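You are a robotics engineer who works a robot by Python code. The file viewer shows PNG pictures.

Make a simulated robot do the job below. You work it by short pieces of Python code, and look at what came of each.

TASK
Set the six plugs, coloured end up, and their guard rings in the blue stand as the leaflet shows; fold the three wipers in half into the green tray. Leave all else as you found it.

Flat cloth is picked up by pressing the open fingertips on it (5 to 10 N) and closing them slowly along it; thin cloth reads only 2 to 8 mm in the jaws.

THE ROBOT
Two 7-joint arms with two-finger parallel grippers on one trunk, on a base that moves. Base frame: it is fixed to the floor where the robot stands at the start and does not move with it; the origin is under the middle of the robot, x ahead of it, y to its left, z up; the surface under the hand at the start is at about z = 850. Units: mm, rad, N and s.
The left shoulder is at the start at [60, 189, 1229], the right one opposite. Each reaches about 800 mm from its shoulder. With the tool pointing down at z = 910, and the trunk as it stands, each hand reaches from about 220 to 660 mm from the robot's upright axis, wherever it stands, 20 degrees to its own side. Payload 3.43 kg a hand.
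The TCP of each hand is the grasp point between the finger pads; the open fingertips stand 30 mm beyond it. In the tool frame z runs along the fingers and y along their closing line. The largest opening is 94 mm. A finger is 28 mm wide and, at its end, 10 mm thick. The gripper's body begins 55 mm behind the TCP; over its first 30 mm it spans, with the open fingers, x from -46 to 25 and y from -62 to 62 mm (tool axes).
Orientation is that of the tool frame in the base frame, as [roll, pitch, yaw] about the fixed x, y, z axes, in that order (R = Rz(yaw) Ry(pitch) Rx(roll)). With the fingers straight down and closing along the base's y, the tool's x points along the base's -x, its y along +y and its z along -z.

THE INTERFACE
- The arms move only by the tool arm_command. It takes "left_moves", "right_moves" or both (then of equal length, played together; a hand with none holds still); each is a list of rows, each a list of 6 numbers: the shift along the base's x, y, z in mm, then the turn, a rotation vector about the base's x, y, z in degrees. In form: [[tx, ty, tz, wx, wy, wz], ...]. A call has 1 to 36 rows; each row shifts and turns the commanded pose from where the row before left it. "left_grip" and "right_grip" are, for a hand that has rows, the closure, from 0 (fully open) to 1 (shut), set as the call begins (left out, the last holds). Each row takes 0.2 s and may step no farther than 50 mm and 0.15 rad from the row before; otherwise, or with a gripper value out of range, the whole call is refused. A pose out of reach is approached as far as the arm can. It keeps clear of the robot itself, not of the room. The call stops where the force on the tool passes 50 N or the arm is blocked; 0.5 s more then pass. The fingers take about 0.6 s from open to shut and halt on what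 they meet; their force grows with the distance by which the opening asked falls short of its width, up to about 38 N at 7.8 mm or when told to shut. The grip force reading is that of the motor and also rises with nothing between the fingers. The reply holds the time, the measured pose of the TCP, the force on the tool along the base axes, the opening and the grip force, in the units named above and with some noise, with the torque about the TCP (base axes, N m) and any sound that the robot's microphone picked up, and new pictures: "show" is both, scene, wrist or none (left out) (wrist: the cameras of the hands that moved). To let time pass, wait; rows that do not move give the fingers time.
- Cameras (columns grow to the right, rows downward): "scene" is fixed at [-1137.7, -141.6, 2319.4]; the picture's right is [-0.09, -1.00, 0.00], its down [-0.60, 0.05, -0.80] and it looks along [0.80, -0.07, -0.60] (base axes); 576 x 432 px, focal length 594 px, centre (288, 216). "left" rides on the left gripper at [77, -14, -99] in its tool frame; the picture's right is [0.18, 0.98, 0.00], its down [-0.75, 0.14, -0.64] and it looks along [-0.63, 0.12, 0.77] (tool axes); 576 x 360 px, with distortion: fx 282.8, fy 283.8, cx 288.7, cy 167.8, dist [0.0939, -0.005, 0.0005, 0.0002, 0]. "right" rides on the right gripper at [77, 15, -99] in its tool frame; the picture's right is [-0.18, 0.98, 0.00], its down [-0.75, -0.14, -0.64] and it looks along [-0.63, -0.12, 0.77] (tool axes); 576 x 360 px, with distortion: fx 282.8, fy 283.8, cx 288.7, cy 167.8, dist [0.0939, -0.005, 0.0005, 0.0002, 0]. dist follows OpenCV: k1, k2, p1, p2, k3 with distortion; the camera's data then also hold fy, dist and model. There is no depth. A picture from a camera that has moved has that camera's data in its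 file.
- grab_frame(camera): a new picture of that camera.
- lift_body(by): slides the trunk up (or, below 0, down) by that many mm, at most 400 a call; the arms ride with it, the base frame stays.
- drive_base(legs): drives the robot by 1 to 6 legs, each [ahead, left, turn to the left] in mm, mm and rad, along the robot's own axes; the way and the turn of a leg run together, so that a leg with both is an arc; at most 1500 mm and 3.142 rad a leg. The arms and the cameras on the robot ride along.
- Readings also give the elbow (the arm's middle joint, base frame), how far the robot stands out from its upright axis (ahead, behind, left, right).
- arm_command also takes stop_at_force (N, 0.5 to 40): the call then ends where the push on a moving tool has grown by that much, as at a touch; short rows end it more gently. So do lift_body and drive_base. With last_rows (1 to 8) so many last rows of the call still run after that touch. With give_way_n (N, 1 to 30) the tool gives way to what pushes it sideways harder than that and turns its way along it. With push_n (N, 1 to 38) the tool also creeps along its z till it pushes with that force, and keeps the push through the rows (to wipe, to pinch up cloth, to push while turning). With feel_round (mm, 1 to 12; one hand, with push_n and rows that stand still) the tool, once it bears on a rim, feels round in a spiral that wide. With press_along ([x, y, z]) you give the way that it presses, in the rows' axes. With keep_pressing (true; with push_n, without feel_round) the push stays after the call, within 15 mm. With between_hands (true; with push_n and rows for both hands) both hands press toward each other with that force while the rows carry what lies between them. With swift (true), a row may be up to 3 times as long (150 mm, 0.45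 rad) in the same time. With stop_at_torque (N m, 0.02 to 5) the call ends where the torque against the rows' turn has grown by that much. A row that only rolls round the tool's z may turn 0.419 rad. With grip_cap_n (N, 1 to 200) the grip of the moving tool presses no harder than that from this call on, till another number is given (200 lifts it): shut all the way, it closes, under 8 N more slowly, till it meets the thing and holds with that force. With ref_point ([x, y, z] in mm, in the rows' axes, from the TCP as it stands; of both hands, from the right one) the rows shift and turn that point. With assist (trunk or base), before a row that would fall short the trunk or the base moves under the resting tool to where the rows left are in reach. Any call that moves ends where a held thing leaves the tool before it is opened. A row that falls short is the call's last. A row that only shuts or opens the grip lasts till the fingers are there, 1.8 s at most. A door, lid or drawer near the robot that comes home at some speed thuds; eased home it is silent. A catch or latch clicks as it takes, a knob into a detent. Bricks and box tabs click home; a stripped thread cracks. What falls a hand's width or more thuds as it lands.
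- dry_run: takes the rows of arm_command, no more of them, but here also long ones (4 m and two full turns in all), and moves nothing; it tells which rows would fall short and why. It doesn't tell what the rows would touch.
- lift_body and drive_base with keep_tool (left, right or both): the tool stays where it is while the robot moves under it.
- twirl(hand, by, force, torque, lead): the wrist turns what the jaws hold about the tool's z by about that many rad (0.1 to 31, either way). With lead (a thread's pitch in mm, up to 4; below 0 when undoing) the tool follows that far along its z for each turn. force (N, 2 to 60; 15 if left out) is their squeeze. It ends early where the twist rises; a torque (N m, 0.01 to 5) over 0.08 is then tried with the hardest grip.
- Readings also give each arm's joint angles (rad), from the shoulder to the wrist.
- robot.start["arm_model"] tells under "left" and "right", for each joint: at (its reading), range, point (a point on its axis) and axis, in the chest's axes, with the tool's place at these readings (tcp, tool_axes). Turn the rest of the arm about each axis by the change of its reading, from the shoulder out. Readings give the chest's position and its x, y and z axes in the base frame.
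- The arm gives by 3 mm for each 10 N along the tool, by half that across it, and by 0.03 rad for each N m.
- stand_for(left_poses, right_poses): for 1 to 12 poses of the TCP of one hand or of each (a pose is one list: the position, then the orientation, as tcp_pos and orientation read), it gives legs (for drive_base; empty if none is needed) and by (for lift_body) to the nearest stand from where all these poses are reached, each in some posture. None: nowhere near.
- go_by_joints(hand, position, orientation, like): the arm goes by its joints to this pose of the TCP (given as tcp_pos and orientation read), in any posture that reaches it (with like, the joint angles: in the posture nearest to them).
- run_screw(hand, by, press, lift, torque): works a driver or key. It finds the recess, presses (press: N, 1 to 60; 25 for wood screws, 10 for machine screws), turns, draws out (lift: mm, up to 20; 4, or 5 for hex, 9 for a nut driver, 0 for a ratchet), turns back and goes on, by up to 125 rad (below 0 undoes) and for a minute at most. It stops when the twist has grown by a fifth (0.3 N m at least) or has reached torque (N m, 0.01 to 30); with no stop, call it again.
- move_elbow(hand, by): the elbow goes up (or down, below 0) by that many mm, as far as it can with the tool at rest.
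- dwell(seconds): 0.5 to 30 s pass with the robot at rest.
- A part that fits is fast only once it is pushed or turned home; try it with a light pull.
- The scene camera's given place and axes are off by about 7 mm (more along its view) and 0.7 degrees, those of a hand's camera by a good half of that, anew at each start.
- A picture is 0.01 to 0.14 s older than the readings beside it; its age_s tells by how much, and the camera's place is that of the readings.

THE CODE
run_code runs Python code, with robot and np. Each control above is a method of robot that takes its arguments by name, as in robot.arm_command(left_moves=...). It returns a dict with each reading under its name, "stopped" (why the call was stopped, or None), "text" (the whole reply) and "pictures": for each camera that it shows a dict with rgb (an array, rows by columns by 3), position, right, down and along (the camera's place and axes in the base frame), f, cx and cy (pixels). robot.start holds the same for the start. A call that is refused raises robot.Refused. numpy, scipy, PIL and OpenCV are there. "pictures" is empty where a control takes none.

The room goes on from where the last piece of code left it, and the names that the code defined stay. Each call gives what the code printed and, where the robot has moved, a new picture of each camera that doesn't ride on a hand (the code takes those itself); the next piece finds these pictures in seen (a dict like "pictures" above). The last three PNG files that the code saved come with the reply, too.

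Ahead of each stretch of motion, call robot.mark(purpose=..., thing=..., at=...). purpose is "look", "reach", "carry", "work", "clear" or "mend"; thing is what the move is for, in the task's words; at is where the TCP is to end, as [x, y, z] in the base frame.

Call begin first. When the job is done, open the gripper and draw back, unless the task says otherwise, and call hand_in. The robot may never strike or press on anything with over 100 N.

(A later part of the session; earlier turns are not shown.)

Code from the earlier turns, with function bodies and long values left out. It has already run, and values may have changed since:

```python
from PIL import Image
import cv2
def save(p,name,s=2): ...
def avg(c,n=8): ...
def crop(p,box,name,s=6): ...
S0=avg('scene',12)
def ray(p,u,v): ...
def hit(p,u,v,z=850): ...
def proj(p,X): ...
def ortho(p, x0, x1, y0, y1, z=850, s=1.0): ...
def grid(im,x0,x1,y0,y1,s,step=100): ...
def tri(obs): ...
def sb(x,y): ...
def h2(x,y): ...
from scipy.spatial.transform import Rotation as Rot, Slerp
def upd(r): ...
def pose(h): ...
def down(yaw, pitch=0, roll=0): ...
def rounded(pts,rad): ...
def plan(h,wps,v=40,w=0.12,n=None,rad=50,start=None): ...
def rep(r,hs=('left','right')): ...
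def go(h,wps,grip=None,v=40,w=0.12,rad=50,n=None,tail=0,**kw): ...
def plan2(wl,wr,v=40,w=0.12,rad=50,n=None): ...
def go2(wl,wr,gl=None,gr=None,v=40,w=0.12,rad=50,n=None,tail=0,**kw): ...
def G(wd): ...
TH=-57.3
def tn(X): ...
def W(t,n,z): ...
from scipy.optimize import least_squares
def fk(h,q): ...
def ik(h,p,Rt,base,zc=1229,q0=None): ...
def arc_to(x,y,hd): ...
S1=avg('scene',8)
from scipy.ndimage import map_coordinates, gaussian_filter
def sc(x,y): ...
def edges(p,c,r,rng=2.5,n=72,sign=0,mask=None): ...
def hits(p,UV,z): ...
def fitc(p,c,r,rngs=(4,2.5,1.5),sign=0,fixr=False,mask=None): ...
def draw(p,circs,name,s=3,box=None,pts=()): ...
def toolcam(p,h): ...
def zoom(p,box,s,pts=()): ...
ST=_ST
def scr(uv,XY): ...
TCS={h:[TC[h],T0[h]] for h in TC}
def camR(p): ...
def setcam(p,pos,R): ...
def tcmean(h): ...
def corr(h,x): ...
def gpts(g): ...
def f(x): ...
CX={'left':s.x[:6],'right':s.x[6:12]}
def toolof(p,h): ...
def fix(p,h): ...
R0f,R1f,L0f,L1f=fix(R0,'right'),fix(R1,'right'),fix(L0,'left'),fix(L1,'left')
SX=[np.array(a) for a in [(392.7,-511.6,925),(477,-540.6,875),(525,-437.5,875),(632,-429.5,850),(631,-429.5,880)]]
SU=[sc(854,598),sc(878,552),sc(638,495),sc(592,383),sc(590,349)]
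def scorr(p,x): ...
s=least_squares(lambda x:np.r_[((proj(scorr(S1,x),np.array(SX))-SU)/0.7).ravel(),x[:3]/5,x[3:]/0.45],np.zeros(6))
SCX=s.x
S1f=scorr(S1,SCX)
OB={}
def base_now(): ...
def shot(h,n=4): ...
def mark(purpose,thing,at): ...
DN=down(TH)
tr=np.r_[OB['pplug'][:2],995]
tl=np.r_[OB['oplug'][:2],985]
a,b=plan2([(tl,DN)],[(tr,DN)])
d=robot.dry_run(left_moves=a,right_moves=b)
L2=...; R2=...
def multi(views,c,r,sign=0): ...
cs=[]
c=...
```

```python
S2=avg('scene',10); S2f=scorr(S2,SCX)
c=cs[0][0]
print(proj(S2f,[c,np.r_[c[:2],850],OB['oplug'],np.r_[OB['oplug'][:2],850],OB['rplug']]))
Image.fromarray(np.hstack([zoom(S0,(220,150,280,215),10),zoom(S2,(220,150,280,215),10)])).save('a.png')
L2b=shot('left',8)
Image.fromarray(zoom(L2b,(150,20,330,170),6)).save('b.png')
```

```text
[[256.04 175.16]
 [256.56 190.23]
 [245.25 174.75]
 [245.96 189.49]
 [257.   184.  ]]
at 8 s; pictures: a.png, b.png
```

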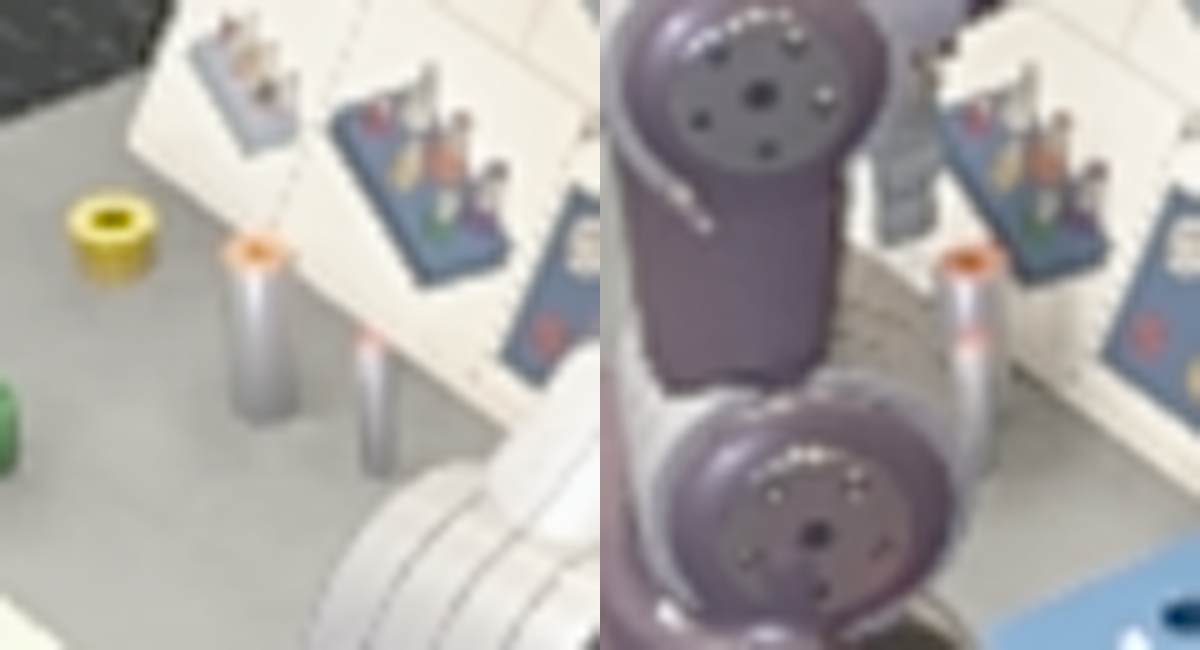

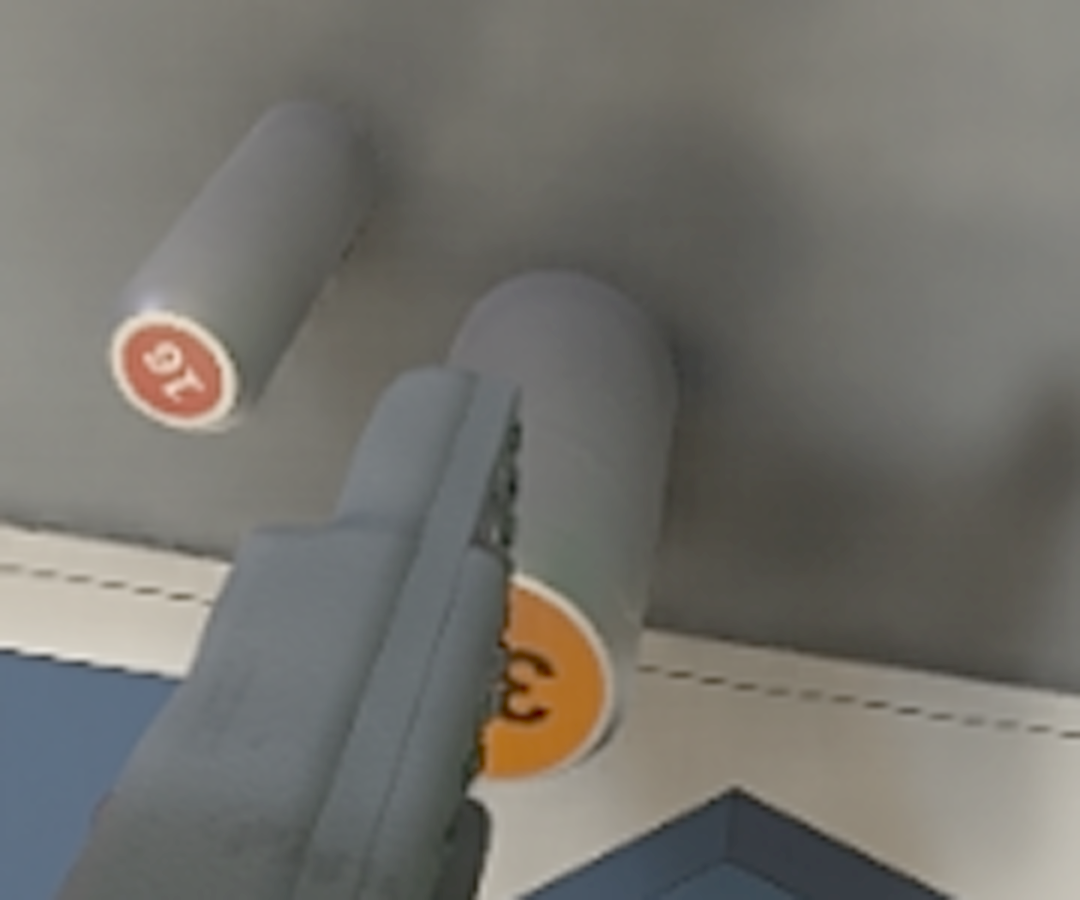

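```python
from scipy.spatial import ConvexHull
_a=np.linspace(0,2*np.pi,120,endpoint=False); _D=np.stack([np.cos(_a),np.sin(_a),0*_a],1)
def cylpts(c0,c1,r,ch):
    c0=np.array(c0,float); c1=np.array(c1,float); ax=(c1-c0)/np.linalg.norm(c1-c0)
    e1=np.cross([0,1,0],ax); e1/=np.linalg.norm(e1); e2=np.cross(ax,e1); D=_D[:,:1]*e1+_D[:,1:2]*e2
    return np.vstack([c0+(r-ch)*D,c0+ax*ch+r*D,c1-ax*ch+r*D,c1+(r-ch)*D])
def hull(p,X):
    U=proj(p,X); h=ConvexHull(U); return U[h.vertices],h.equations
def hullsamples(V,step=1.5):
    V2=np.vstack([V,V[:1]]); L=np.r_[0,np.cumsum(np.linalg.norm(np.diff(V2,axis=0),axis=1))]
    s=np.arange(0,L[-1],step); f=lambda s:np.stack([np.interp(s%L[-1],L,V2[:,k]) for k in(0,1)],1)
    U=f(s); T=f(s+.7)-f(s-.7); N=np.stack([T[:,1],-T[:,0]],1); N/=np.linalg.norm(N,axis=1)[:,None]; return U,N
def search(p,U,N,rng,thr=4,mask=None):
    im=gaussian_filter(p['rgb'].astype(float),(0.6,0.6,0)); s=np.arange(-rng,rng+.01,0.1); out=[]
    f=lambda Q:np.stack([map_coordinates(im[...,k],[Q[:,1],Q[:,0]],order=1) for k in range(3)],1)
    for u,n in zip(U,N):
        Q=u+s[:,None]*n
        if Q.min()<2 or Q[:,0].max()>im.shape[1]-3 or Q[:,1].max()>im.shape[0]-3: continue
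        if mask is not None and mask[int(round(u[1])),int(round(u[0]))]: continue
        g=np.linalg.norm(f(Q+.6*n)-f(Q-.6*n),axis=1); j=np.argmax(g)
        if 0<j<len(s)-1 and g[j]>thr:
            k=np.abs(s-s[j])<0.9; w_=np.clip(g[k]-.6*g[j],0,None); out.append((Q[k]*w_[:,None]).sum(0)/w_.sum())
    return np.array(out)
def gripmask(p,wd,grow=2):
    c=corr(p['h'],CX[p['h']]); m=np.zeros((360,576),np.uint8)
    for sg in(-1,1):
        for (z0,z1,th,xx) in[(10,30.3,10,14),(-62,11,16,15.5)]:
            X=np.array([[x,sg*(wd/2+y),z] for x in(-xx,xx) for y in(-.5,th) for z in np.linspace(z0,z1,4)])
            cv2.fillConvexPoly(m,cv2.convexHull(proj(c,X).round().astype(np.int32)),1)
    pl_={'left':[(60,360),(70,258),(120,185),(492,230),(560,310),(576,360)],'right':[(0,360),(40,318),(93,238),(468,189),(526,267),(540,360)]}[p['h']]
    cv2.fillPoly(m,[np.array(pl_,np.int32)],1)
    return cv2.dilate(m,np.ones((2*grow+1,2*grow+1),np.uint8))>0
def fitsil(p,model,x0,rngs=(4,2.5,1.5),mask=None,prior=None):
    x=np.array(x0,float)
    for rg in rngs:
        U,N=hullsamples(hull(p,model(x))[0]); E=search(p,U,N,rg,mask=mask)
        def f(x):
            eq=hull(p,model(x))[1]; d=(E@eq[:,:2].T+eq[:,2]).max(1)
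            return np.r_[d,prior(x)] if prior else d
        s=least_squares(f,x,loss='cauchy',f_scale=0.4,diff_step=None); x=s.x
    d=s.fun[:len(E)]
    return x,E,d
def showfit(p,X,E,name,s=6,pad=25,extra=()):
    V=hull(p,X)[0]; box=[max(0,int(V[:,0].min())-pad),max(0,int(V[:,1].min())-pad),min(576,int(V[:,0].max())+pad),min(360,int(V[:,1].max())+pad)]
    im=zoom(p,box,s); tf=lambda u:tuple(int(round(x)) for x in (np.array(u)-box[:2]+.5)*s-.5)
    for u in hullsamples(V,2)[0]: cv2.circle(im,tf(u),1,(255,0,255),-1)
    for u in E: cv2.circle(im,tf(u),1,(0,255,0),-1)
    for c,r in extra:
        for u in proj(p,np.array(c)+r*_D[::2]): cv2.circle(im,tf(u),1,(255,255,0),-1)
    Image.fromarray(im).save(name)
ZT=850.
def fitplug(p,c,r,wd,name=None,zb=None):
    zb=zb or ZT; m=gripmask(p,wd)
    model=lambda x:cylpts([x[0],x[1],zb],x[:3],r,2)
    x,E,d=fitsil(p,model,c,mask=m)
    cc,rr,E2,e=fitc(p,x,r-2,rngs=(1.5,1),sign=-1,mask=m)
    print('sil',x,tn(x),len(E),int((np.abs(d)<.7).sum()),'| face',cc,round(rr,2),len(E2))
    if name: showfit(p,model(x),E,name,extra=[(cc,rr)])
    return x
OB['pplug']=fitplug(R2,[456.5,-340,932],18,66,'a.png')
OB['oplug']=fitplug(L2b,[982.9,-206.5,928],16,62,'b.png')
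OB['rplug']=fitplug(L2b,[941.2,-206.7,915],8,62,'c.png')
```

```text
sil [ 456.38 -341.78  926.61] [199.4  534.17 926.61] 141 128 | face [ 456.6  -342.46  926.61] 16.65 32
sil [ 981.77 -207.9   923.97] [713.85 705.34 923.97] 83 75 | face [ 982.87 -209.94  923.97] 14.25 22
sil [ 940.68 -206.88  911.72] [679.83 682.29 911.72] 79 67 | face [ 940.61 -208.87  911.72] 6.2 66
at 8 s; pictures: a.png, b.png, c.png
```

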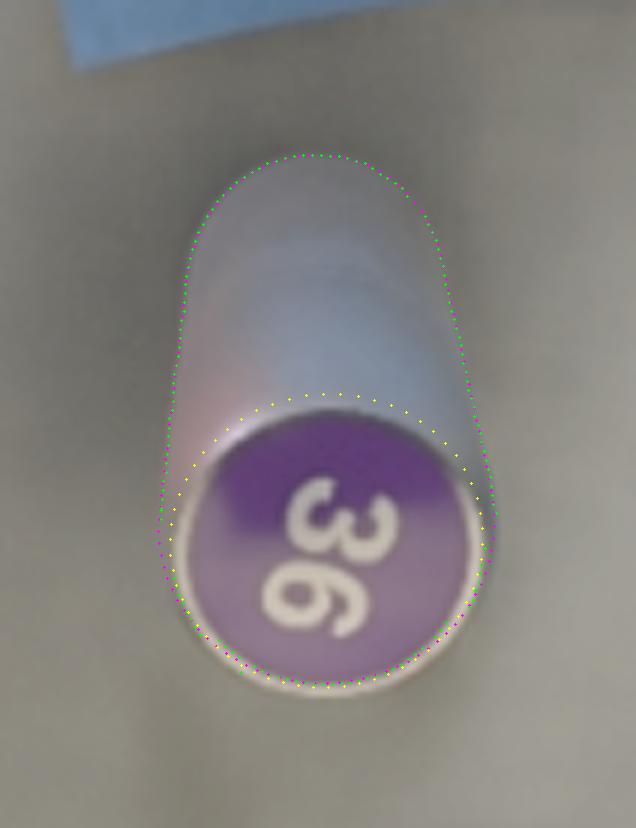

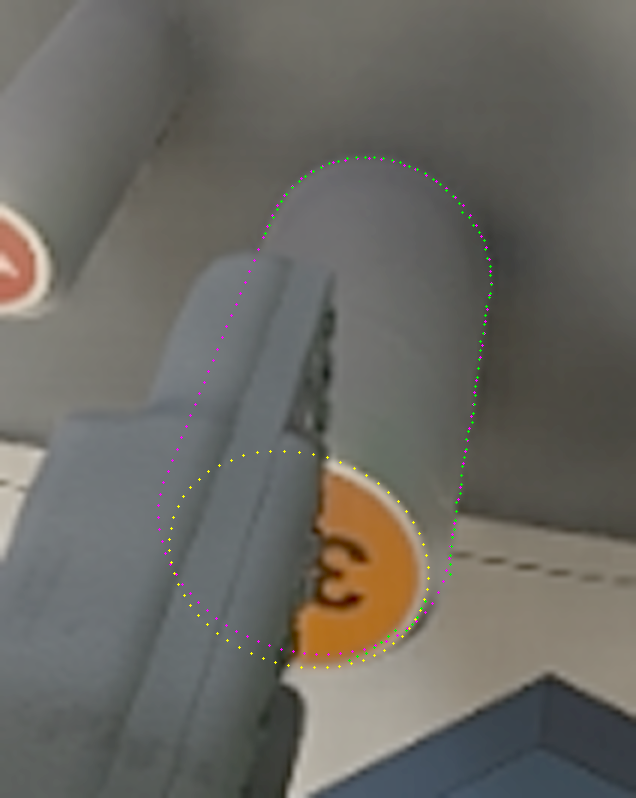

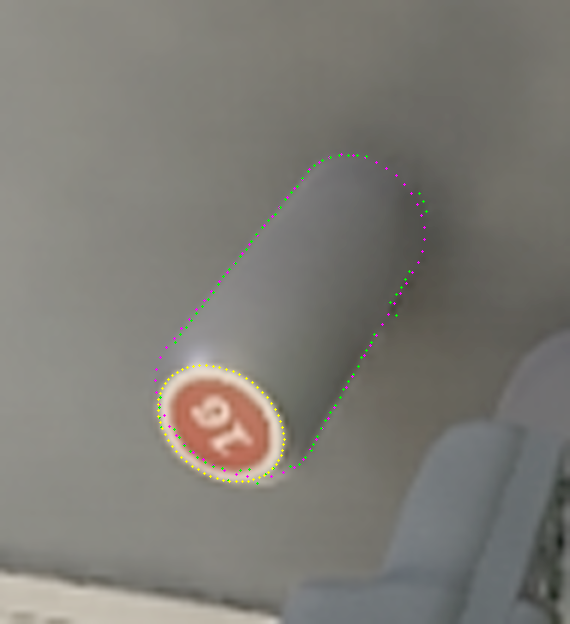

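```python
def close(h,wd=0,**kw):
    r=upd(robot.arm_command(**{h+'_moves':[[0.]*6],h+'_grip':G(wd) if wd else 1.0},**kw)); rep(r,(h,)); return r
g=np.array([456.4,-341.6,928.])
mark('reach','purple plug',g)
r=go('right',[(g+[0,0,35],DN),(g,DN)],v=30,rad=25)
r=close('right')
if 30<r['right_gripper_width']<38:
    t=np.array([654.5,-372.5,928+48.])
    mark('carry','purple plug',np.r_[t[:2],933])
    r=go('right',[(g+[0,0,62],DN),(t+[0,0,14],DN),(t,DN)],v=36,rad=35)
    R3=shot('right'); save(R3,'a.png')
```

```text
t 9.7 stopped None
  right [ 456.5 -341.4  927.9] [3.141, 0.0, 2.144] F [-0.3, -0.2, -0.4] w 65.9 g 0.0
t 10.4 stopped None
  right [ 456.  -341.2  928.4] [3.141, -0.002, 2.142] F [-3.0, 1.1, 5.1] w 35.5 g 37.9
t 12.6 stopped None
  right [ 654.4 -372.5  975.6] [3.14, -0.002, 2.142] F [-0.2, -0.3, -7.0] w 35.5 g 37.6
at 13 s; pictures: scene, a.png
```

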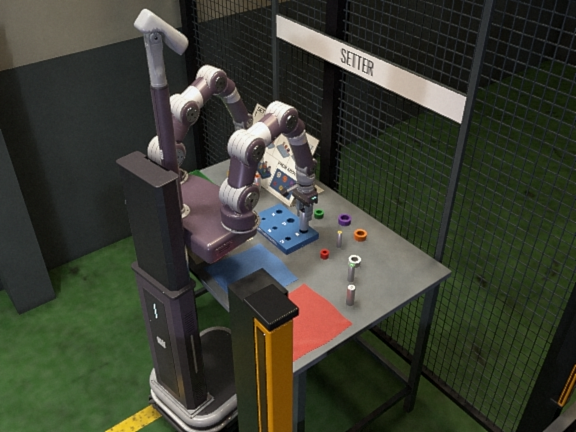

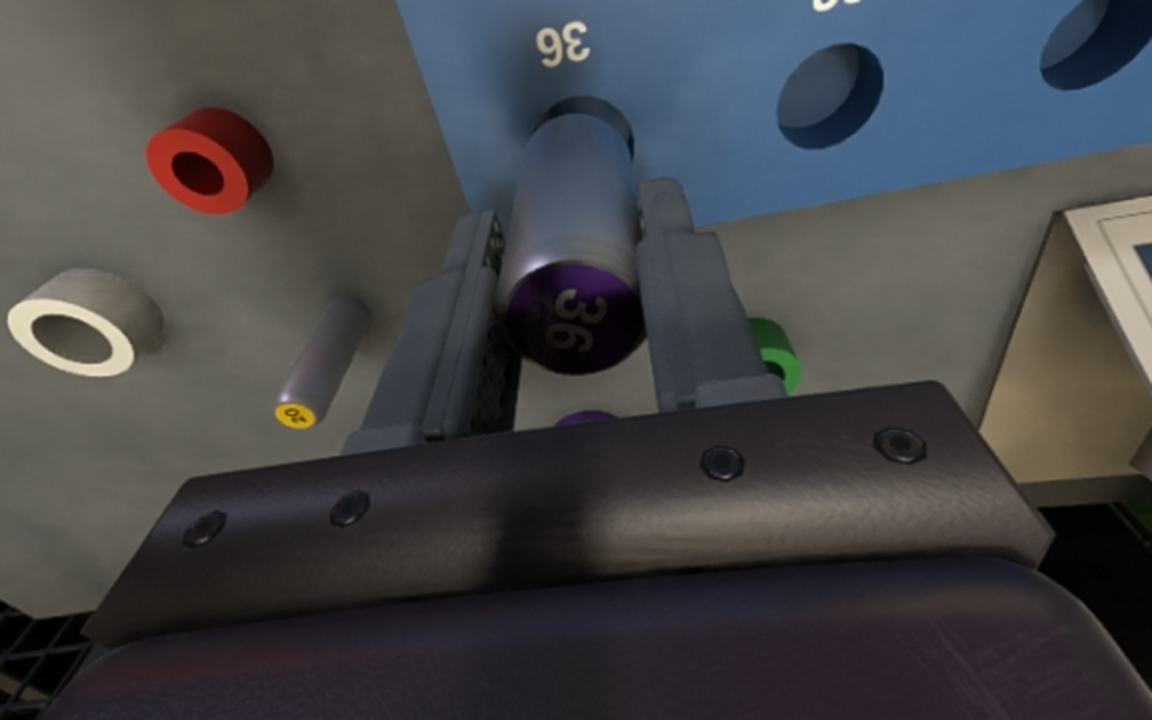

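```python
def polymask(V,grow=2):
    m=np.zeros((360,576),np.uint8); cv2.fillConvexPoly(m,np.round(V).astype(np.int32),1)
    return cv2.dilate(m,np.ones((2*grow+1,2*grow+1),np.uint8))>0
def fitheld(p,r,L,zb_tool,name=None,x0=(0,0,0,0)):
    # plug in the hand: bottom centre (x,y) and lean, in tool axes; zb_tool: bottom's distance beyond the TCP
    t,R=p['t'],p['R']
    def ends(x): return t+R.apply([x[0],x[1],zb_tool]),t+R.apply([x[0]+x[2],x[1]+x[3],zb_tool-L])
    model=lambda x:cylpts(*ends(x),r,2)
    m=gripmask(p,2*r); top=proj(p,ends(x0)[1])[0]; m[int(top[1])-8:]=True
    x,E,d=fitsil(p,model,x0,mask=m,prior=lambda x:np.r_[x[2]/0.5,x[3]/0.3]*0.3)
    b=ends(x)[0]; print('held',x,'bottom',b,len(E),int((np.abs(d)<.7).sum()))
    return x,b,model(x),E
x,b,X,E=fitheld(R3,18,80,78)
m=polymask(hull(R3,X)[0])|gripmask(R3,36)
E36=None
for z in(872,875,878):
    c,r,E36,e=fitc(R3,[654,-372,z],18.3,mask=m); c2,r2,E32,e2=fitc(R3,hit(R3,*h2(830,96),z),16.3)
    c3,r3,_,_=fitc(R2,hit(R2,*h2(946,341),z),18.3); c4,r4,_,_=fitc(R2,hit(R2,*h2(989,194),z),12.3)
    print(z,'h36',c,round(r,2),len(E36),'h32',c2,round(r2,2),'R2: h36',c3,round(r3,2),'h24',c4,round(r4,2))
print('rring',multi([(R1f,h2(844,103)),(R2,h2(650,352)),(R3,h2(198,172))],[0,0,872],16))
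for p,uv in [(R1f,h2(844,103)),(R2,h2(650,352)),(R3,h2(198,172))]: print(fitc(p,hit(p,*uv,872),16)[:2])
print('wring',multi([(R1f,h2(626,231)),(R3,h2(72,338))],[0,0,872],22))
c,r,E36,e=fitc(R3,[654,-372,875],18.3,mask=m)
showfit(R3,X,np.vstack([E,E36]),'a.png',extra=[(c,r)])
```

```text
held [-0.11  0.16 -0.13  0.16] bottom [ 655.23 -372.2   897.65] 68 66
872 h36 [ 658.86 -375.17  872.  ] 18.71 27 h32 [ 730.23 -329.18  872.  ] 16.76 R2: h36 [ 661.66 -375.46  872.  ] 18.6 h24 [ 617.77 -308.45  872.  ] 12.56
875 h36 [ 658.39 -374.08  875.  ] 18.44 27 h32 [ 728.7  -328.76  875.  ] 16.51 R2: h36 [ 658.42 -374.02  875.  ] 18.35 h24 [ 615.13 -307.91  875.  ] 12.39
878 h36 [ 657.92 -372.97  878.  ] 18.15 27 h32 [ 727.18 -328.35  878.  ] 16.26 R2: h36 [ 655.19 -372.57  878.  ] 18.1 h24 [ 612.49 -307.36  878.  ] 12.22
rring (array([ 531.31, -439.81,  868.66,   16.18]), 1.352842982759577, [72, 72, 72])
(array([ 526.78, -437.75,  872.  ]), np.float64(16.000817583493184))
(array([ 529.72, -437.5 ,  872.  ]), np.float64(16.02537093469613))
(array([ 532.89, -437.49,  872.  ]), np.float64(15.87634239392876))
wring (array([ 481.25, -545.77,  868.59,   22.46]), 1.489068023851001, [72, 68])
at 13 s; pictures: a.png
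```

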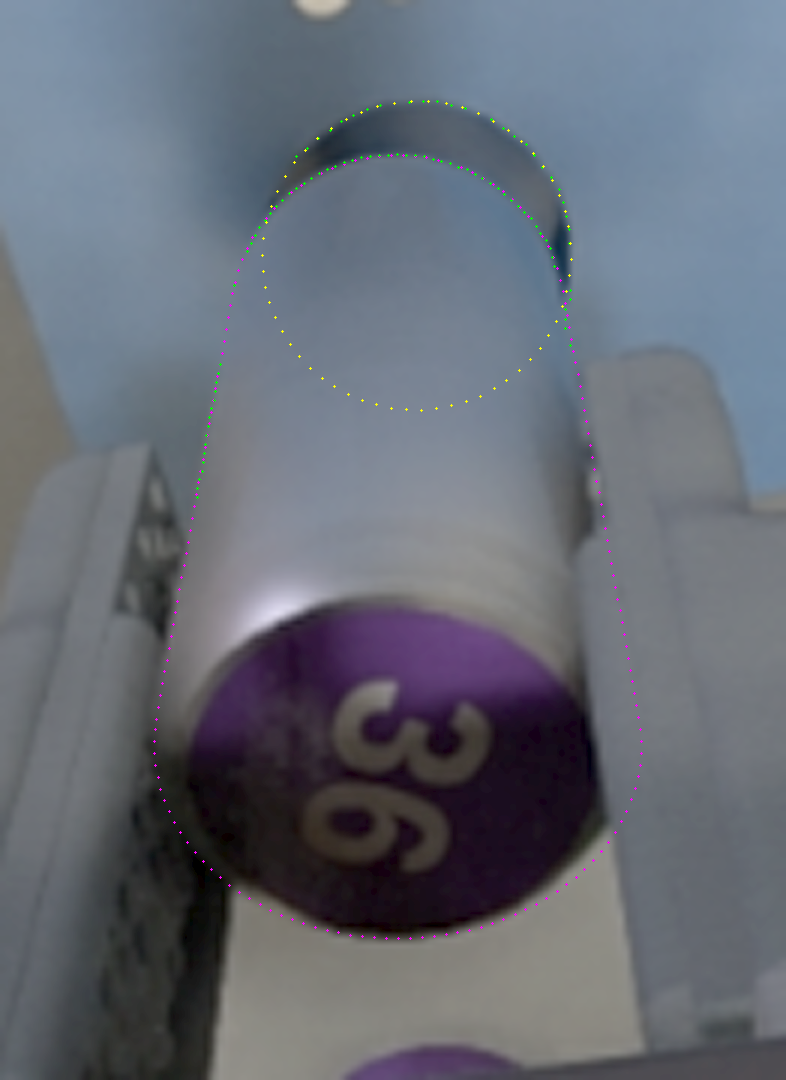

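```python
ZS=875.
def lower(h,dxy,dz,f=10,slow=6,over=None):
    # shift by dxy within the first 10 mm of descent, then straight down; short rows at the end
    rows=[[dxy[0]*.5,dxy[1]*.5,-3.5,0,0,0],[dxy[0]*.5,dxy[1]*.5,-4.,0,0,0]]; rem=dz-7.5
    n=max(1,int(np.ceil((rem-slow)/5))); rows+=[[0,0,-(rem-slow)/n,0,0,0]]*n+[[0,0,-2.,0,0,0]]*int(round(slow/2))
    rows=[[float(a) for a in r] for r in rows]
    r=upd(robot.arm_command(**{h+'_moves':rows},stop_at_force=f)); rep(r,(h,)); return r
r=lower('right',(3.2,-1.9),975.6-929,slow=10)
print(r['text'][:600])
R4=shot('right'); save(R4,'a.png')
```

```text
t 15.4 stopped stopped in row 12 (right hand): the force on the tool changed by as much as was asked; the commanded pose now lies on the row's line, as far along as the tool got
  right [ 657.8 -373.9  937. ] [3.14, -0.012, 2.143] F [-1.6, 2.2, -3.4] w 35.5 g 38.1
time_s: 15.4
left_tcp_pos: [994.2, -160.3, 985.2]
left_orientation: [-3.14, -0.002, 2.142]
left_ft_force: [0.2, 0.4, 0.0]
left_wrist_torque: [-0.05, 0.02, 0.01]
left_gripper_width: 62.0
left_grasp_force: 0.1
left_joint angles: [0.059, 0.634, 0.34, 1.688, 0.003, 0.48, -0.22]
left_elbow: [883.0, -48.9, 1415.0]
right_tcp_pos: [657.8, -373.9, 937.0]
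right_orientation: [3.14, -0.012, 2.143]
right_ft_force: [-1.6, 2.2, -3.4]
right_wrist_torque: [0.1, 0.11, 0.0]
right_gripper_width: 35.5
right_grasp_force: 38.1
right_joint angles: [-0.021, 0.389, 0.862, 1.58, 0.01, 0.319, 0.166]
right_elbow: [579.1,
at 15 s; pictures: scene, a.png
```

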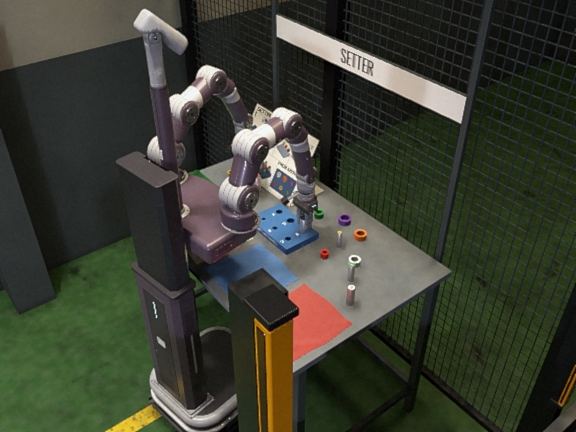

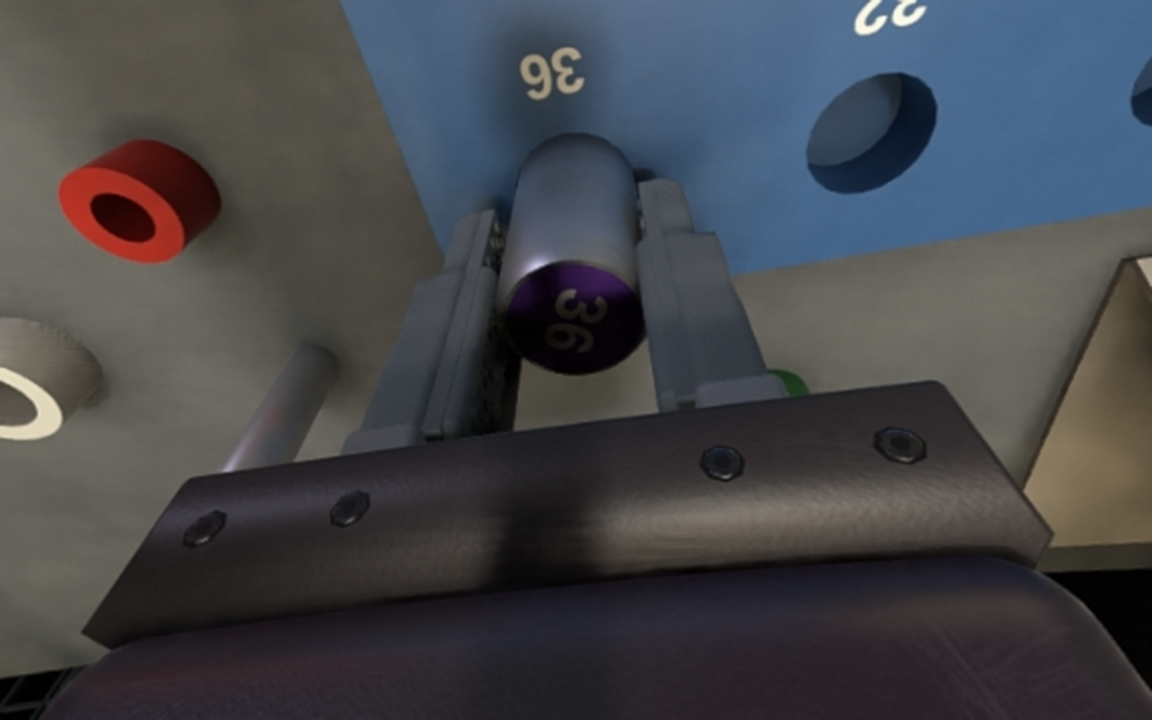

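```python
def holedepth(p,c,r):
    c,r,E,e=fitc(p,c,r); out=[]
    im=gaussian_filter(p['rgb'].astype(float).sum(2),0.5)
    for d in np.arange(8,28,0.5):
        f=lambda rr:proj(p,np.array(c)-[0,0,d]+rr*_D)
        U=f(r); inside=np.linalg.norm(hits(p,U,c[2])[:,:2]-c[:2],axis=1)<r-2
        a=f(r-.7)[inside]; b=f(r+.7)[inside]
        out.append((np.mean(map_coordinates(im,a.T[::-1],order=1)-map_coordinates(im,b.T[::-1],order=1)),d))
    return c,r,max(out)
print(holedepth(R3,[728.7,-328.8,875],16.5),holedepth(R4,[728.7,-328.8,875],16.5),holedepth(R2,[658.4,-374,875],18.4))
print(R4['t'],R4['R'].as_euler('xyz'))
```

```text
(array([ 728.7 , -328.76,  875.  ]), np.float64(16.511843303402767), (np.float64(63.02552176554168), np.float64(21.5))) (array([ 728.86, -328.65,  875.  ]), np.float64(16.5471103772917), (np.float64(68.40522953702313), np.float64(21.5))) (array([ 658.43, -374.02,  875.  ]), np.float64(18.353392395116906), (np.float64(46.817282085195004), np.float64(21.5)))
[ 658.06 -373.83  937.08] [ 3.14 -0.01  2.14]
at 15 s; pictures: none, as the robot has not moved
```

```python
mark('work','purple plug',[658,-374,931.5])
r=upd(robot.arm_command(right_moves=[[0.]*6]*5,push_n=14)); rep(r,('right',)); print(r['right_wrist_torque']); print([l for l in r['text'].split('\n') if not l.startswith(('left','right','chest'))])
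R5=shot('right'); print(R5['t'],np.round(R5['R'].as_euler('xyz'),4).tolist()); save(R5,'a.png')
```

```text
t 16.5 stopped None
  right [ 657.6 -373.6  936.9] [3.14, -0.005, 2.143] F [-3.3, 5.8, 7.9] w 35.5 g 37.9
[0.14, 0.16, 0.01]
['time_s: 16.5', 'trunk travel left (down, up): [-799.0, 191.0]', 'robot x, y, heading: [534.9, 44.7, -0.845]', 'stands out: [510.0, 260.0, 270.0, 260.0]']
[ 657.76 -373.29  936.86] [3.1402, -0.0056, 2.1434]
at 17 s; pictures: scene, a.png
```

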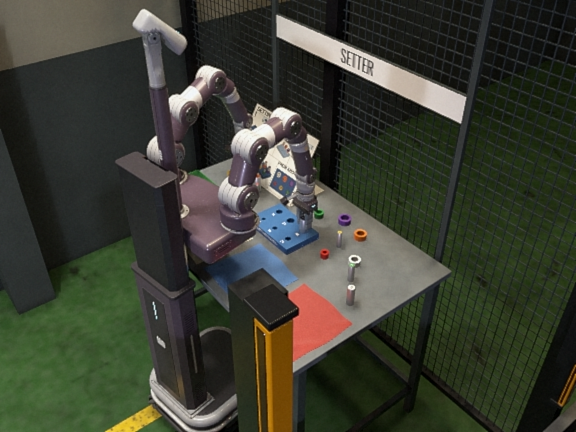

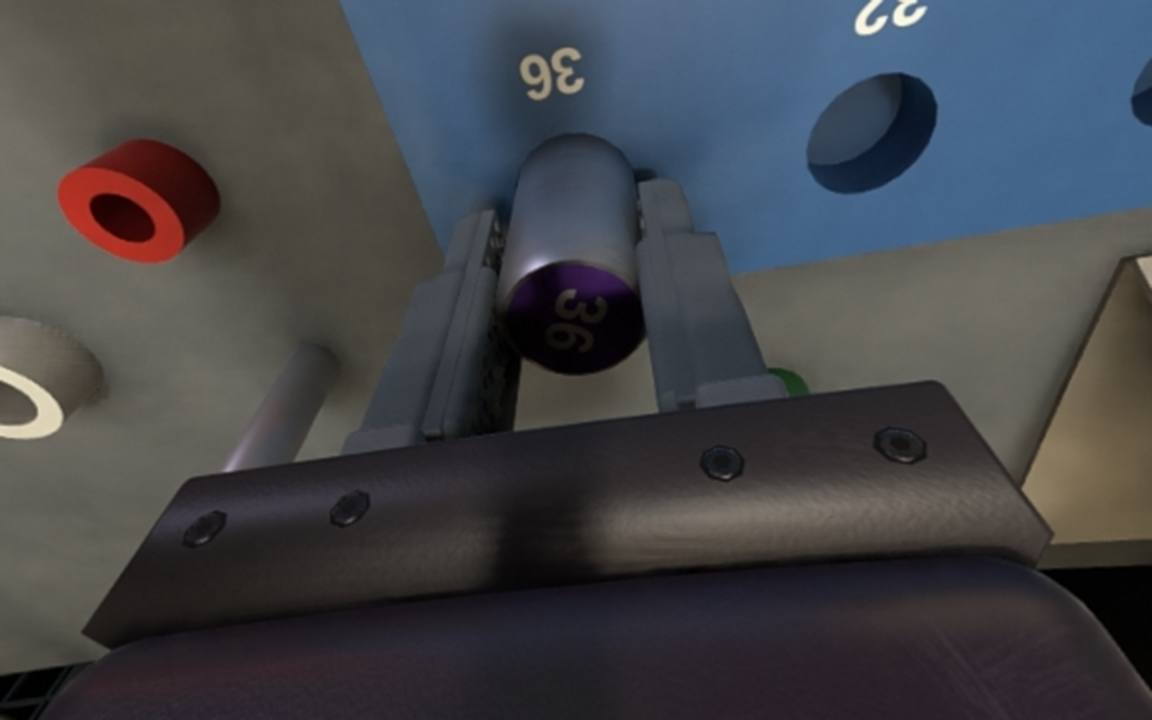

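```python
def vert(p,top,bot,z):
    T=hit(p,*top,z); d=ray(p,*bot); k=((T-p['position'])[:2]@d[:2])/(d[:2]@d[:2]); return T,p['position']+k*d
print(vert(R2,(250+752/4-.5,10+182/4-.5),(250+697/4-.5,10+136/4-.5),875))
print(vert(R1f,(150+1081/3-.5,304/3-.5),(150+1034/3-.5,268/3-.5),875))
for p in (R3,R5):
    c,r,_,_=fitc(p,[534,-439,869],16)
    x,E,d=fitsil(p,lambda x:cylpts([c[0],c[1],x[0]],c,r,0.01),[846.]); print(c,r,x,len(E),np.std(d))
```

```text
(array([ 551.19, -296.34,  875.  ]), array([ 551.14, -296.56,  847.07]))
(array([ 635.36, -429.67,  875.  ]), array([ 635.36, -429.7 ,  847.25]))
[ 531.51 -439.51  869.  ] 16.109560643851125 [845.35] 118 0.2909376736086298
[ 531.21 -439.19  869.  ] 16.110102789293478 [845.21] 145 0.3096386786875715
at 17 s; pictures: none, as the robot has not moved
```

```python
ZT=846.
OB['wplug']=fitplug(R2,[279,-492,921],14,66)
OB['h36']=np.array([658.3,-373.9,875]); OB['h32']=np.array([728.8,-328.7,875])
def opn(h,wd):
    r=upd(robot.arm_command(**{h+'_moves':[[0.]*6],h+'_grip':G(wd)})); rep(r,(h,)); return r
pr,_=pose('right')
mark('clear','purple plug',pr+[0,0,50])
opn('right',56)
pr,_=pose('right')
DL=down(TH+30)
tl=np.array([982,-207.6,976.]); tr=np.r_[OB['wplug'][:2],970]
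mark('reach','orange plug and white plug',tr)
r=go2([(tl,DL)],[(np.r_[pr[:2],1005],DN),(tr+[0,0,30],DN),(tr,DN)],gl=G(58),gr=G(56),v=44,rad=30)
L6=shot('left'); R6=shot('right'); save(L6,'a.png'); save(R6,'b.png')
```

```text
sil [ 280.4  -493.12  923.72] [-30.44 566.45 923.72] 130 103 | face [ 279.49 -493.61  923.72] 11.66 41
t 18.0 stopped None
  right [ 657.7 -373.9  937.5] [3.14, -0.014, 2.145] F [0.3, -0.1, -0.2] w 56.2 g 0.1
t 21.0 stopped None
  left [ 980.9 -208.2  975.9] [3.138, 0.0, 2.665] F [0.1, 0.7, 0.3] w 58.1 g 0.2
  right [ 280.3 -494.3  965.5] [-3.138, 0.012, 2.138] F [-0.1, -0.1, -0.1] w 56.2 g 0.0
at 21 s; pictures: scene, a.png, b.png
```

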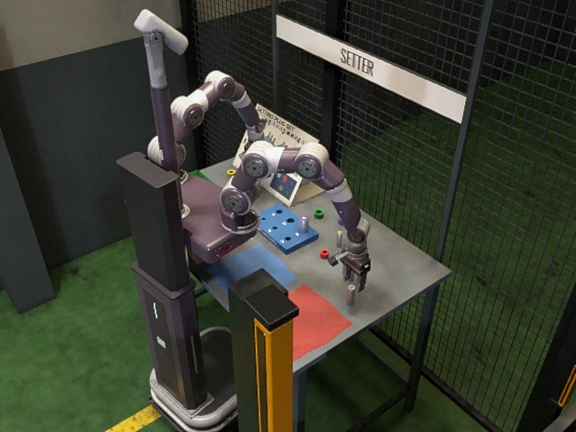

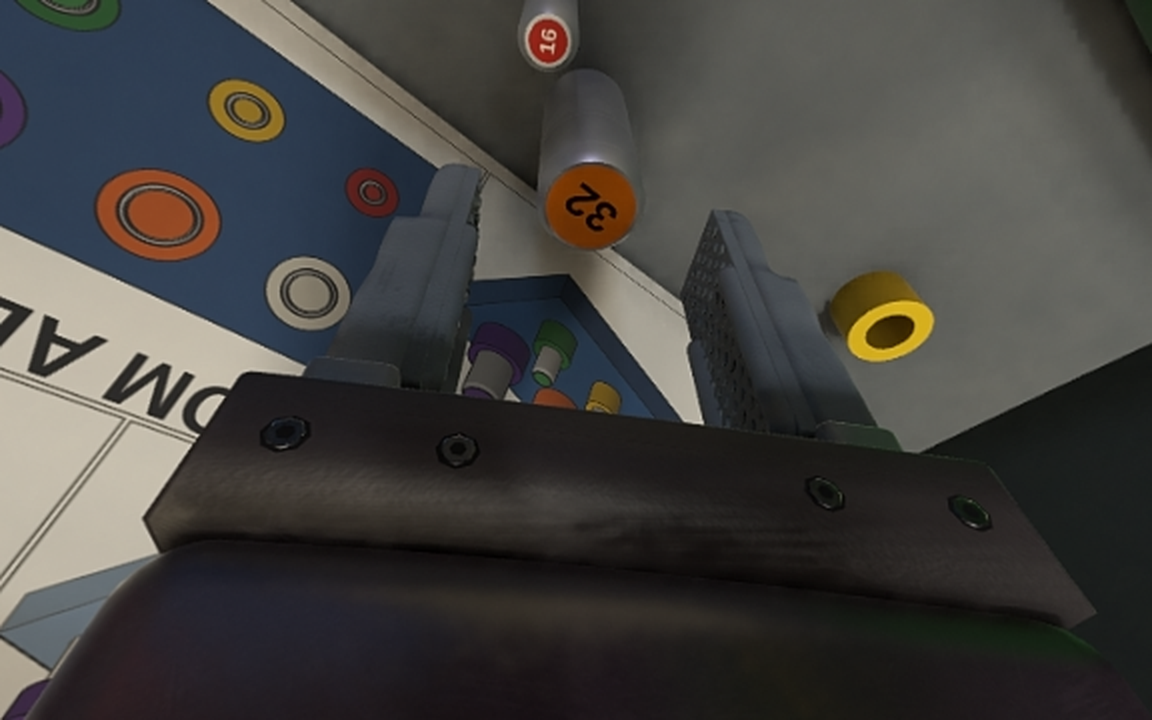

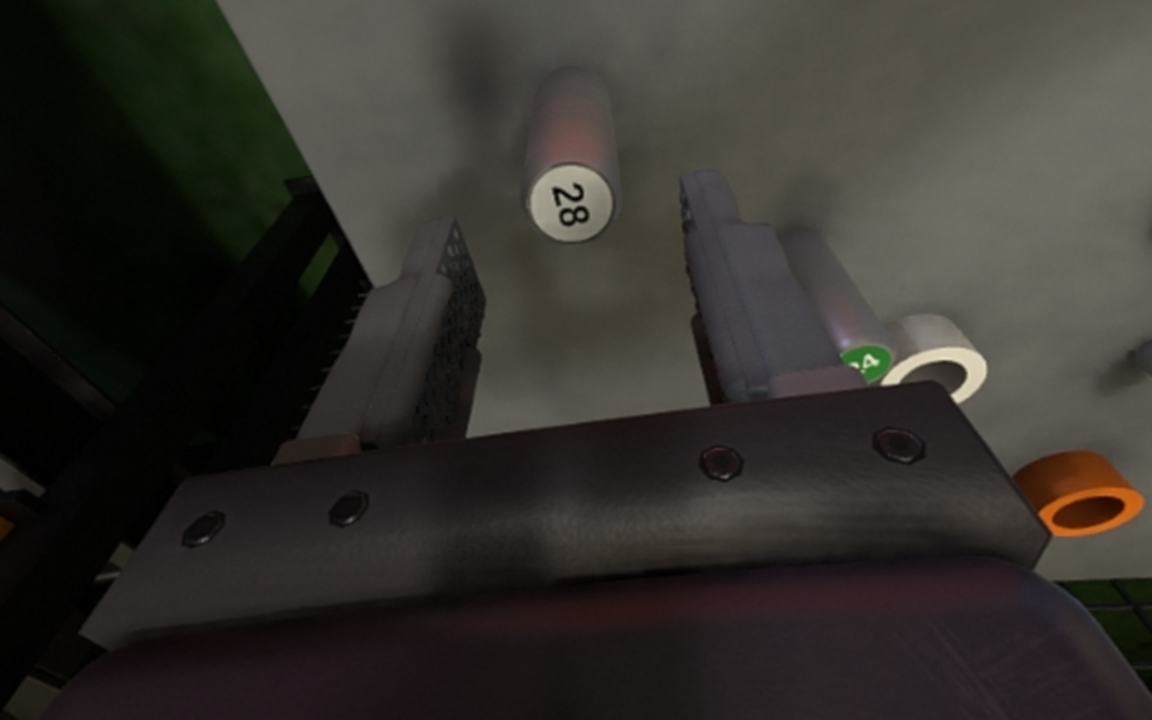

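```python
print('yring',multi([(L2,h2(902,208)),(L6,h2(891,331))],[0,0,872],18))
print('rplug',multi([(L2,h2(359,163)),(L6,h2(548,41))],[0,0,915],5.4))
for p,uv in [(L2,h2(902,208)),(L6,h2(891,331))]:
    c,r,_,_=fitc(p,hit(p,*uv,872),18)
    x,E,d=fitsil(p,lambda x:cylpts([c[0],c[1],x[0]],c,r,0.01),[848.],mask=gripmask(p,60)); print(c,r,x,len(E),np.std(d))
for z in(924,928):
    print(fitc(L6,hit(L6,*h2(590,205),z),12.6,rngs=(2,1))[:2],fitc(L2b,hit(L2b,*h2(471,267),z),12.6,rngs=(2,1),mask=gripmask(L2b,62))[:2])
OB['oplug']=fitplug(L6,[982,-207.6,926],16,58,'a.png',zb=848)
OB['wplug']=fitplug(R6,OB['wplug'],14,56,'b.png')
print(L6['t'],R6['t'])
```

```text
yring (array([1112.73,  -99.97,  871.91,   17.91]), 0.11724341990637682, [72, 72])
rplug (array([ 940.63, -206.38,  915.88,    4.89]), 0.43278302166040006, [59, 72])
[1112.67  -99.97  872.  ] 17.897229273824784 [848.39] 111 0.30958696915226885
[1112.63 -100.    872.  ] 17.90634829551791 [848.42] 67 0.23069243157361757
(array([ 983.34, -207.57,  924.  ]), np.float64(13.338101775680826)) (array([ 982.96, -209.72,  924.  ]), np.float64(13.987506872717843))
(array([ 981.84, -207.14,  928.  ]), np.float64(12.86906115370186)) (array([ 981.9 , -207.12,  928.  ]), np.float64(13.590152890273366))
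sil [ 982.57 -207.57  924.  ] [714.7  705.49 924.  ] 118 96 | face [ 982.59 -206.89  924.  ] 14.18 17
sil [ 279.53 -492.32  914.27] [-30.74 565.3  914.27] 66 55 | face [ 279.69 -494.33  914.27] 11.87 72
[ 980.79 -207.8   975.9 ] [ 280.97 -493.88  965.44]
at 21 s; pictures: a.png, b.png
```

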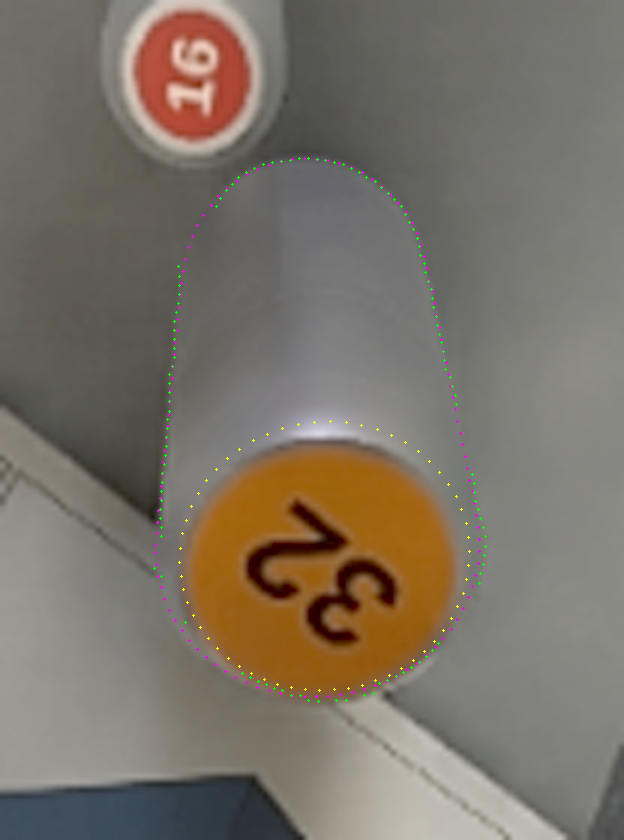

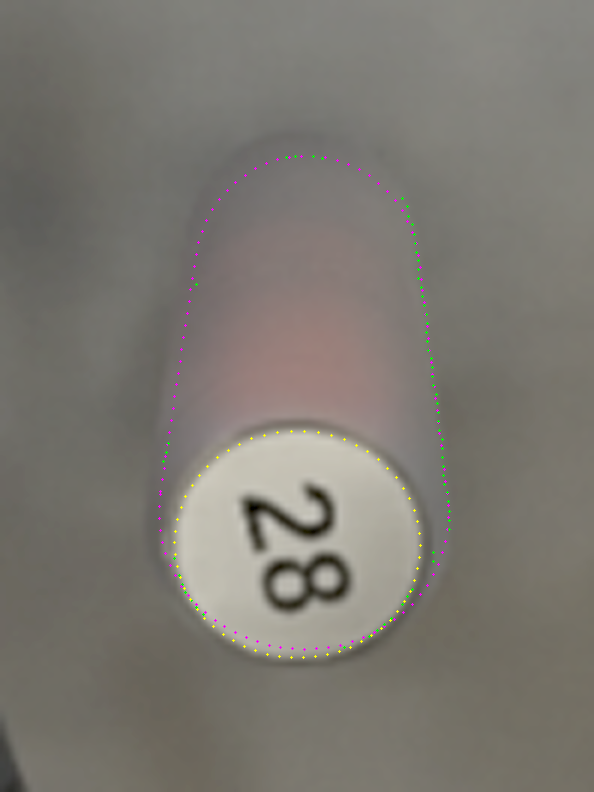

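```python
g=np.array([982.1,-207.2,926.])
mark('reach','orange plug',g)
r=go('left',[(g+[0,0,30],DL),(g,DL)],v=25,rad=20)
r=close('left')
if 27<r['left_gripper_width']<34:
    t=np.r_[OB['h32'][:2],926+50.]
    mark('carry','orange plug',np.r_[t[:2],934])
    r=go('left',[(g+[0,0,95],DL),(t+[0,0,40],DN),(t,DN)],v=40,rad=28)
    L7=shot('left'); save(L7,'a.png')
    x,b,X,E=fitheld(L7,16,80,78)
    m=polymask(hull(L7,X)[0])|gripmask(L7,32)
    for z in(875,878):
        c,rr,Eh,e=fitc(L7,np.r_[OB['h32'][:2],z],16.5,rngs=(6,3,1.5),mask=m); print(z,c,rr,len(Eh),e)
    showfit(L7,X,np.vstack([E,Eh]),'b.png',extra=[(c,rr)])
```

```text
t 22.2 stopped None
  left [ 982.5 -207.3  926.4] [-3.14, 0.004, 2.665] F [0.1, 0.3, 0.3] w 58.1 g 0.1
t 22.9 stopped None
  left [ 982.2 -207.5  926. ] [-3.138, 0.0, 2.665] F [-1.2, -1.3, 0.2] w 31.6 g 37.8
t 25.8 stopped None
  left [ 729.2 -328.6  975.5] [-3.138, -0.003, 2.142] F [0.3, 0.8, -5.1] w 31.6 g 37.6
held [-0.49 -0.04  0.41  0.41] bottom [ 728.95 -328.41  897.41] 58 58
875 [ 723.84 -327.43  875.  ] 16.461588095744478 40 0.07394546953682855
878 [ 723.1  -326.64  878.  ] 16.213078095793673 40 0.07395096818862847
at 26 s; pictures: scene, a.png, b.png
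```

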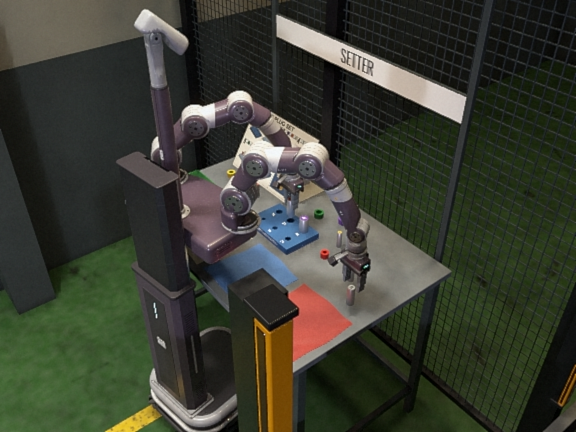

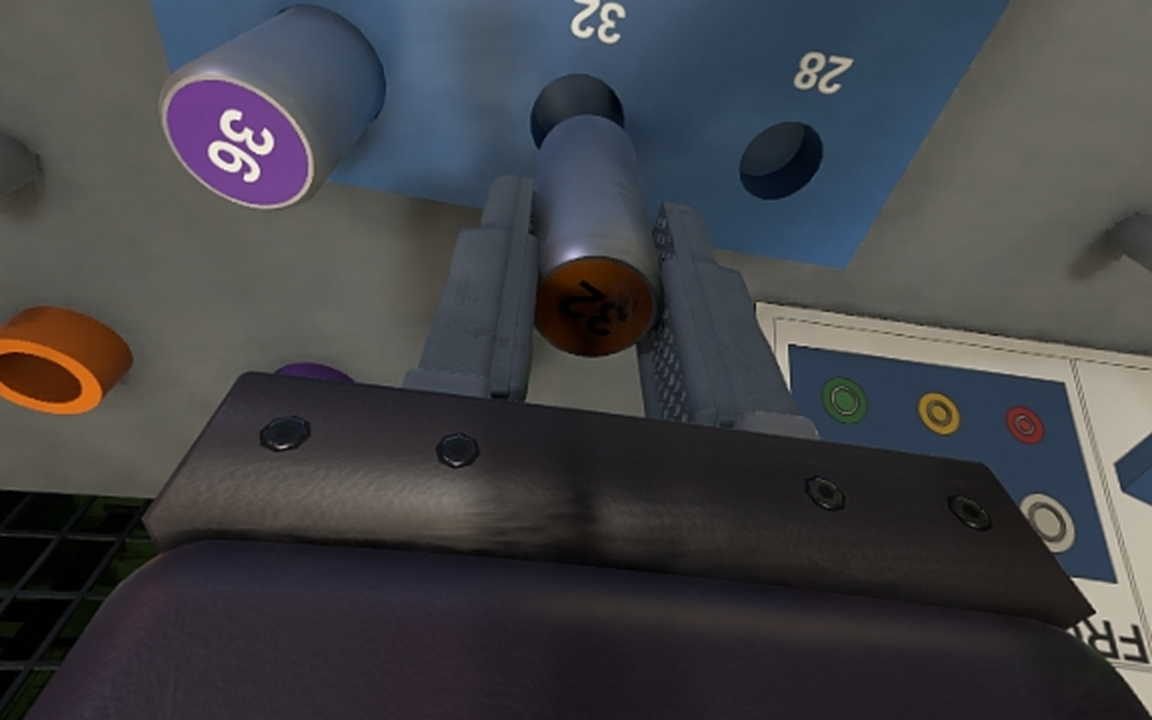

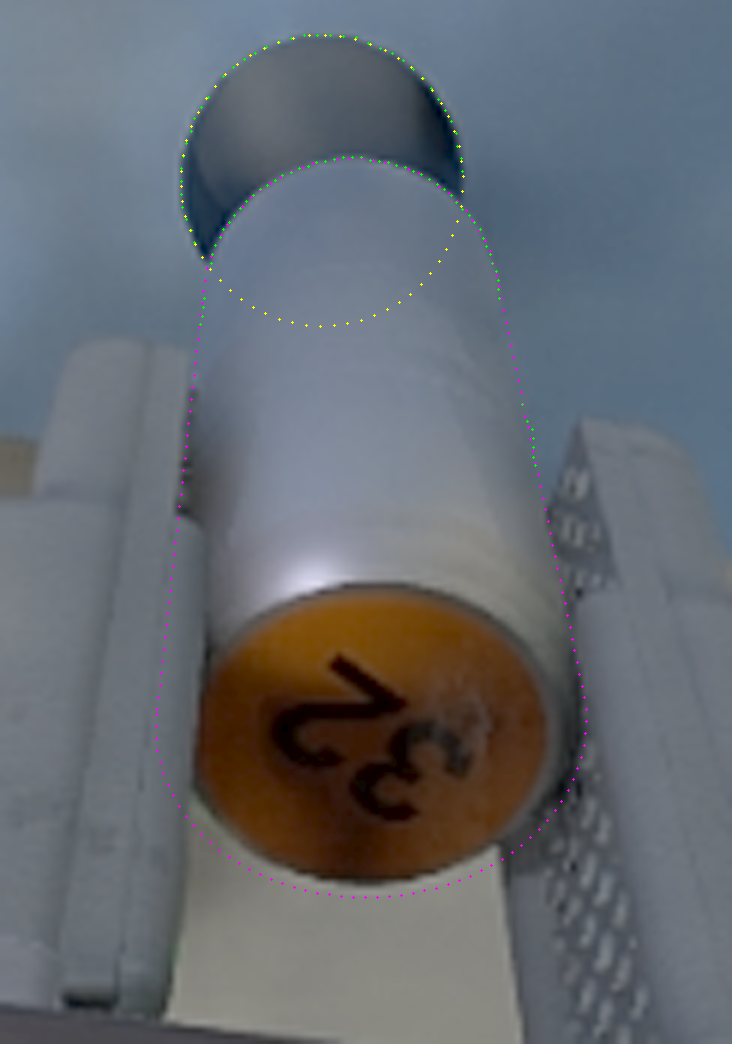

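```python
r=lower('left',(-5.1,1.0),975.5-927,slow=10,f=12)
L8=shot('left'); print(L8['t'],np.round(L8['R'].as_euler('xyz'),4).tolist()); save(L8,'a.png')
```

```text
t 29.3 stopped stopped in row 14 (left hand): the force on the tool changed by as much as was asked; the commanded pose now lies on the row's line, as far along as the tool got
  left [ 724.  -327.7  934. ] [-3.138, -0.005, 2.142] F [0.1, 1.2, -2.9] w 31.6 g 37.9
[ 723.89 -327.38  933.83] [-3.1398, -0.0056, 2.1415]
at 29 s; pictures: scene, a.png
```

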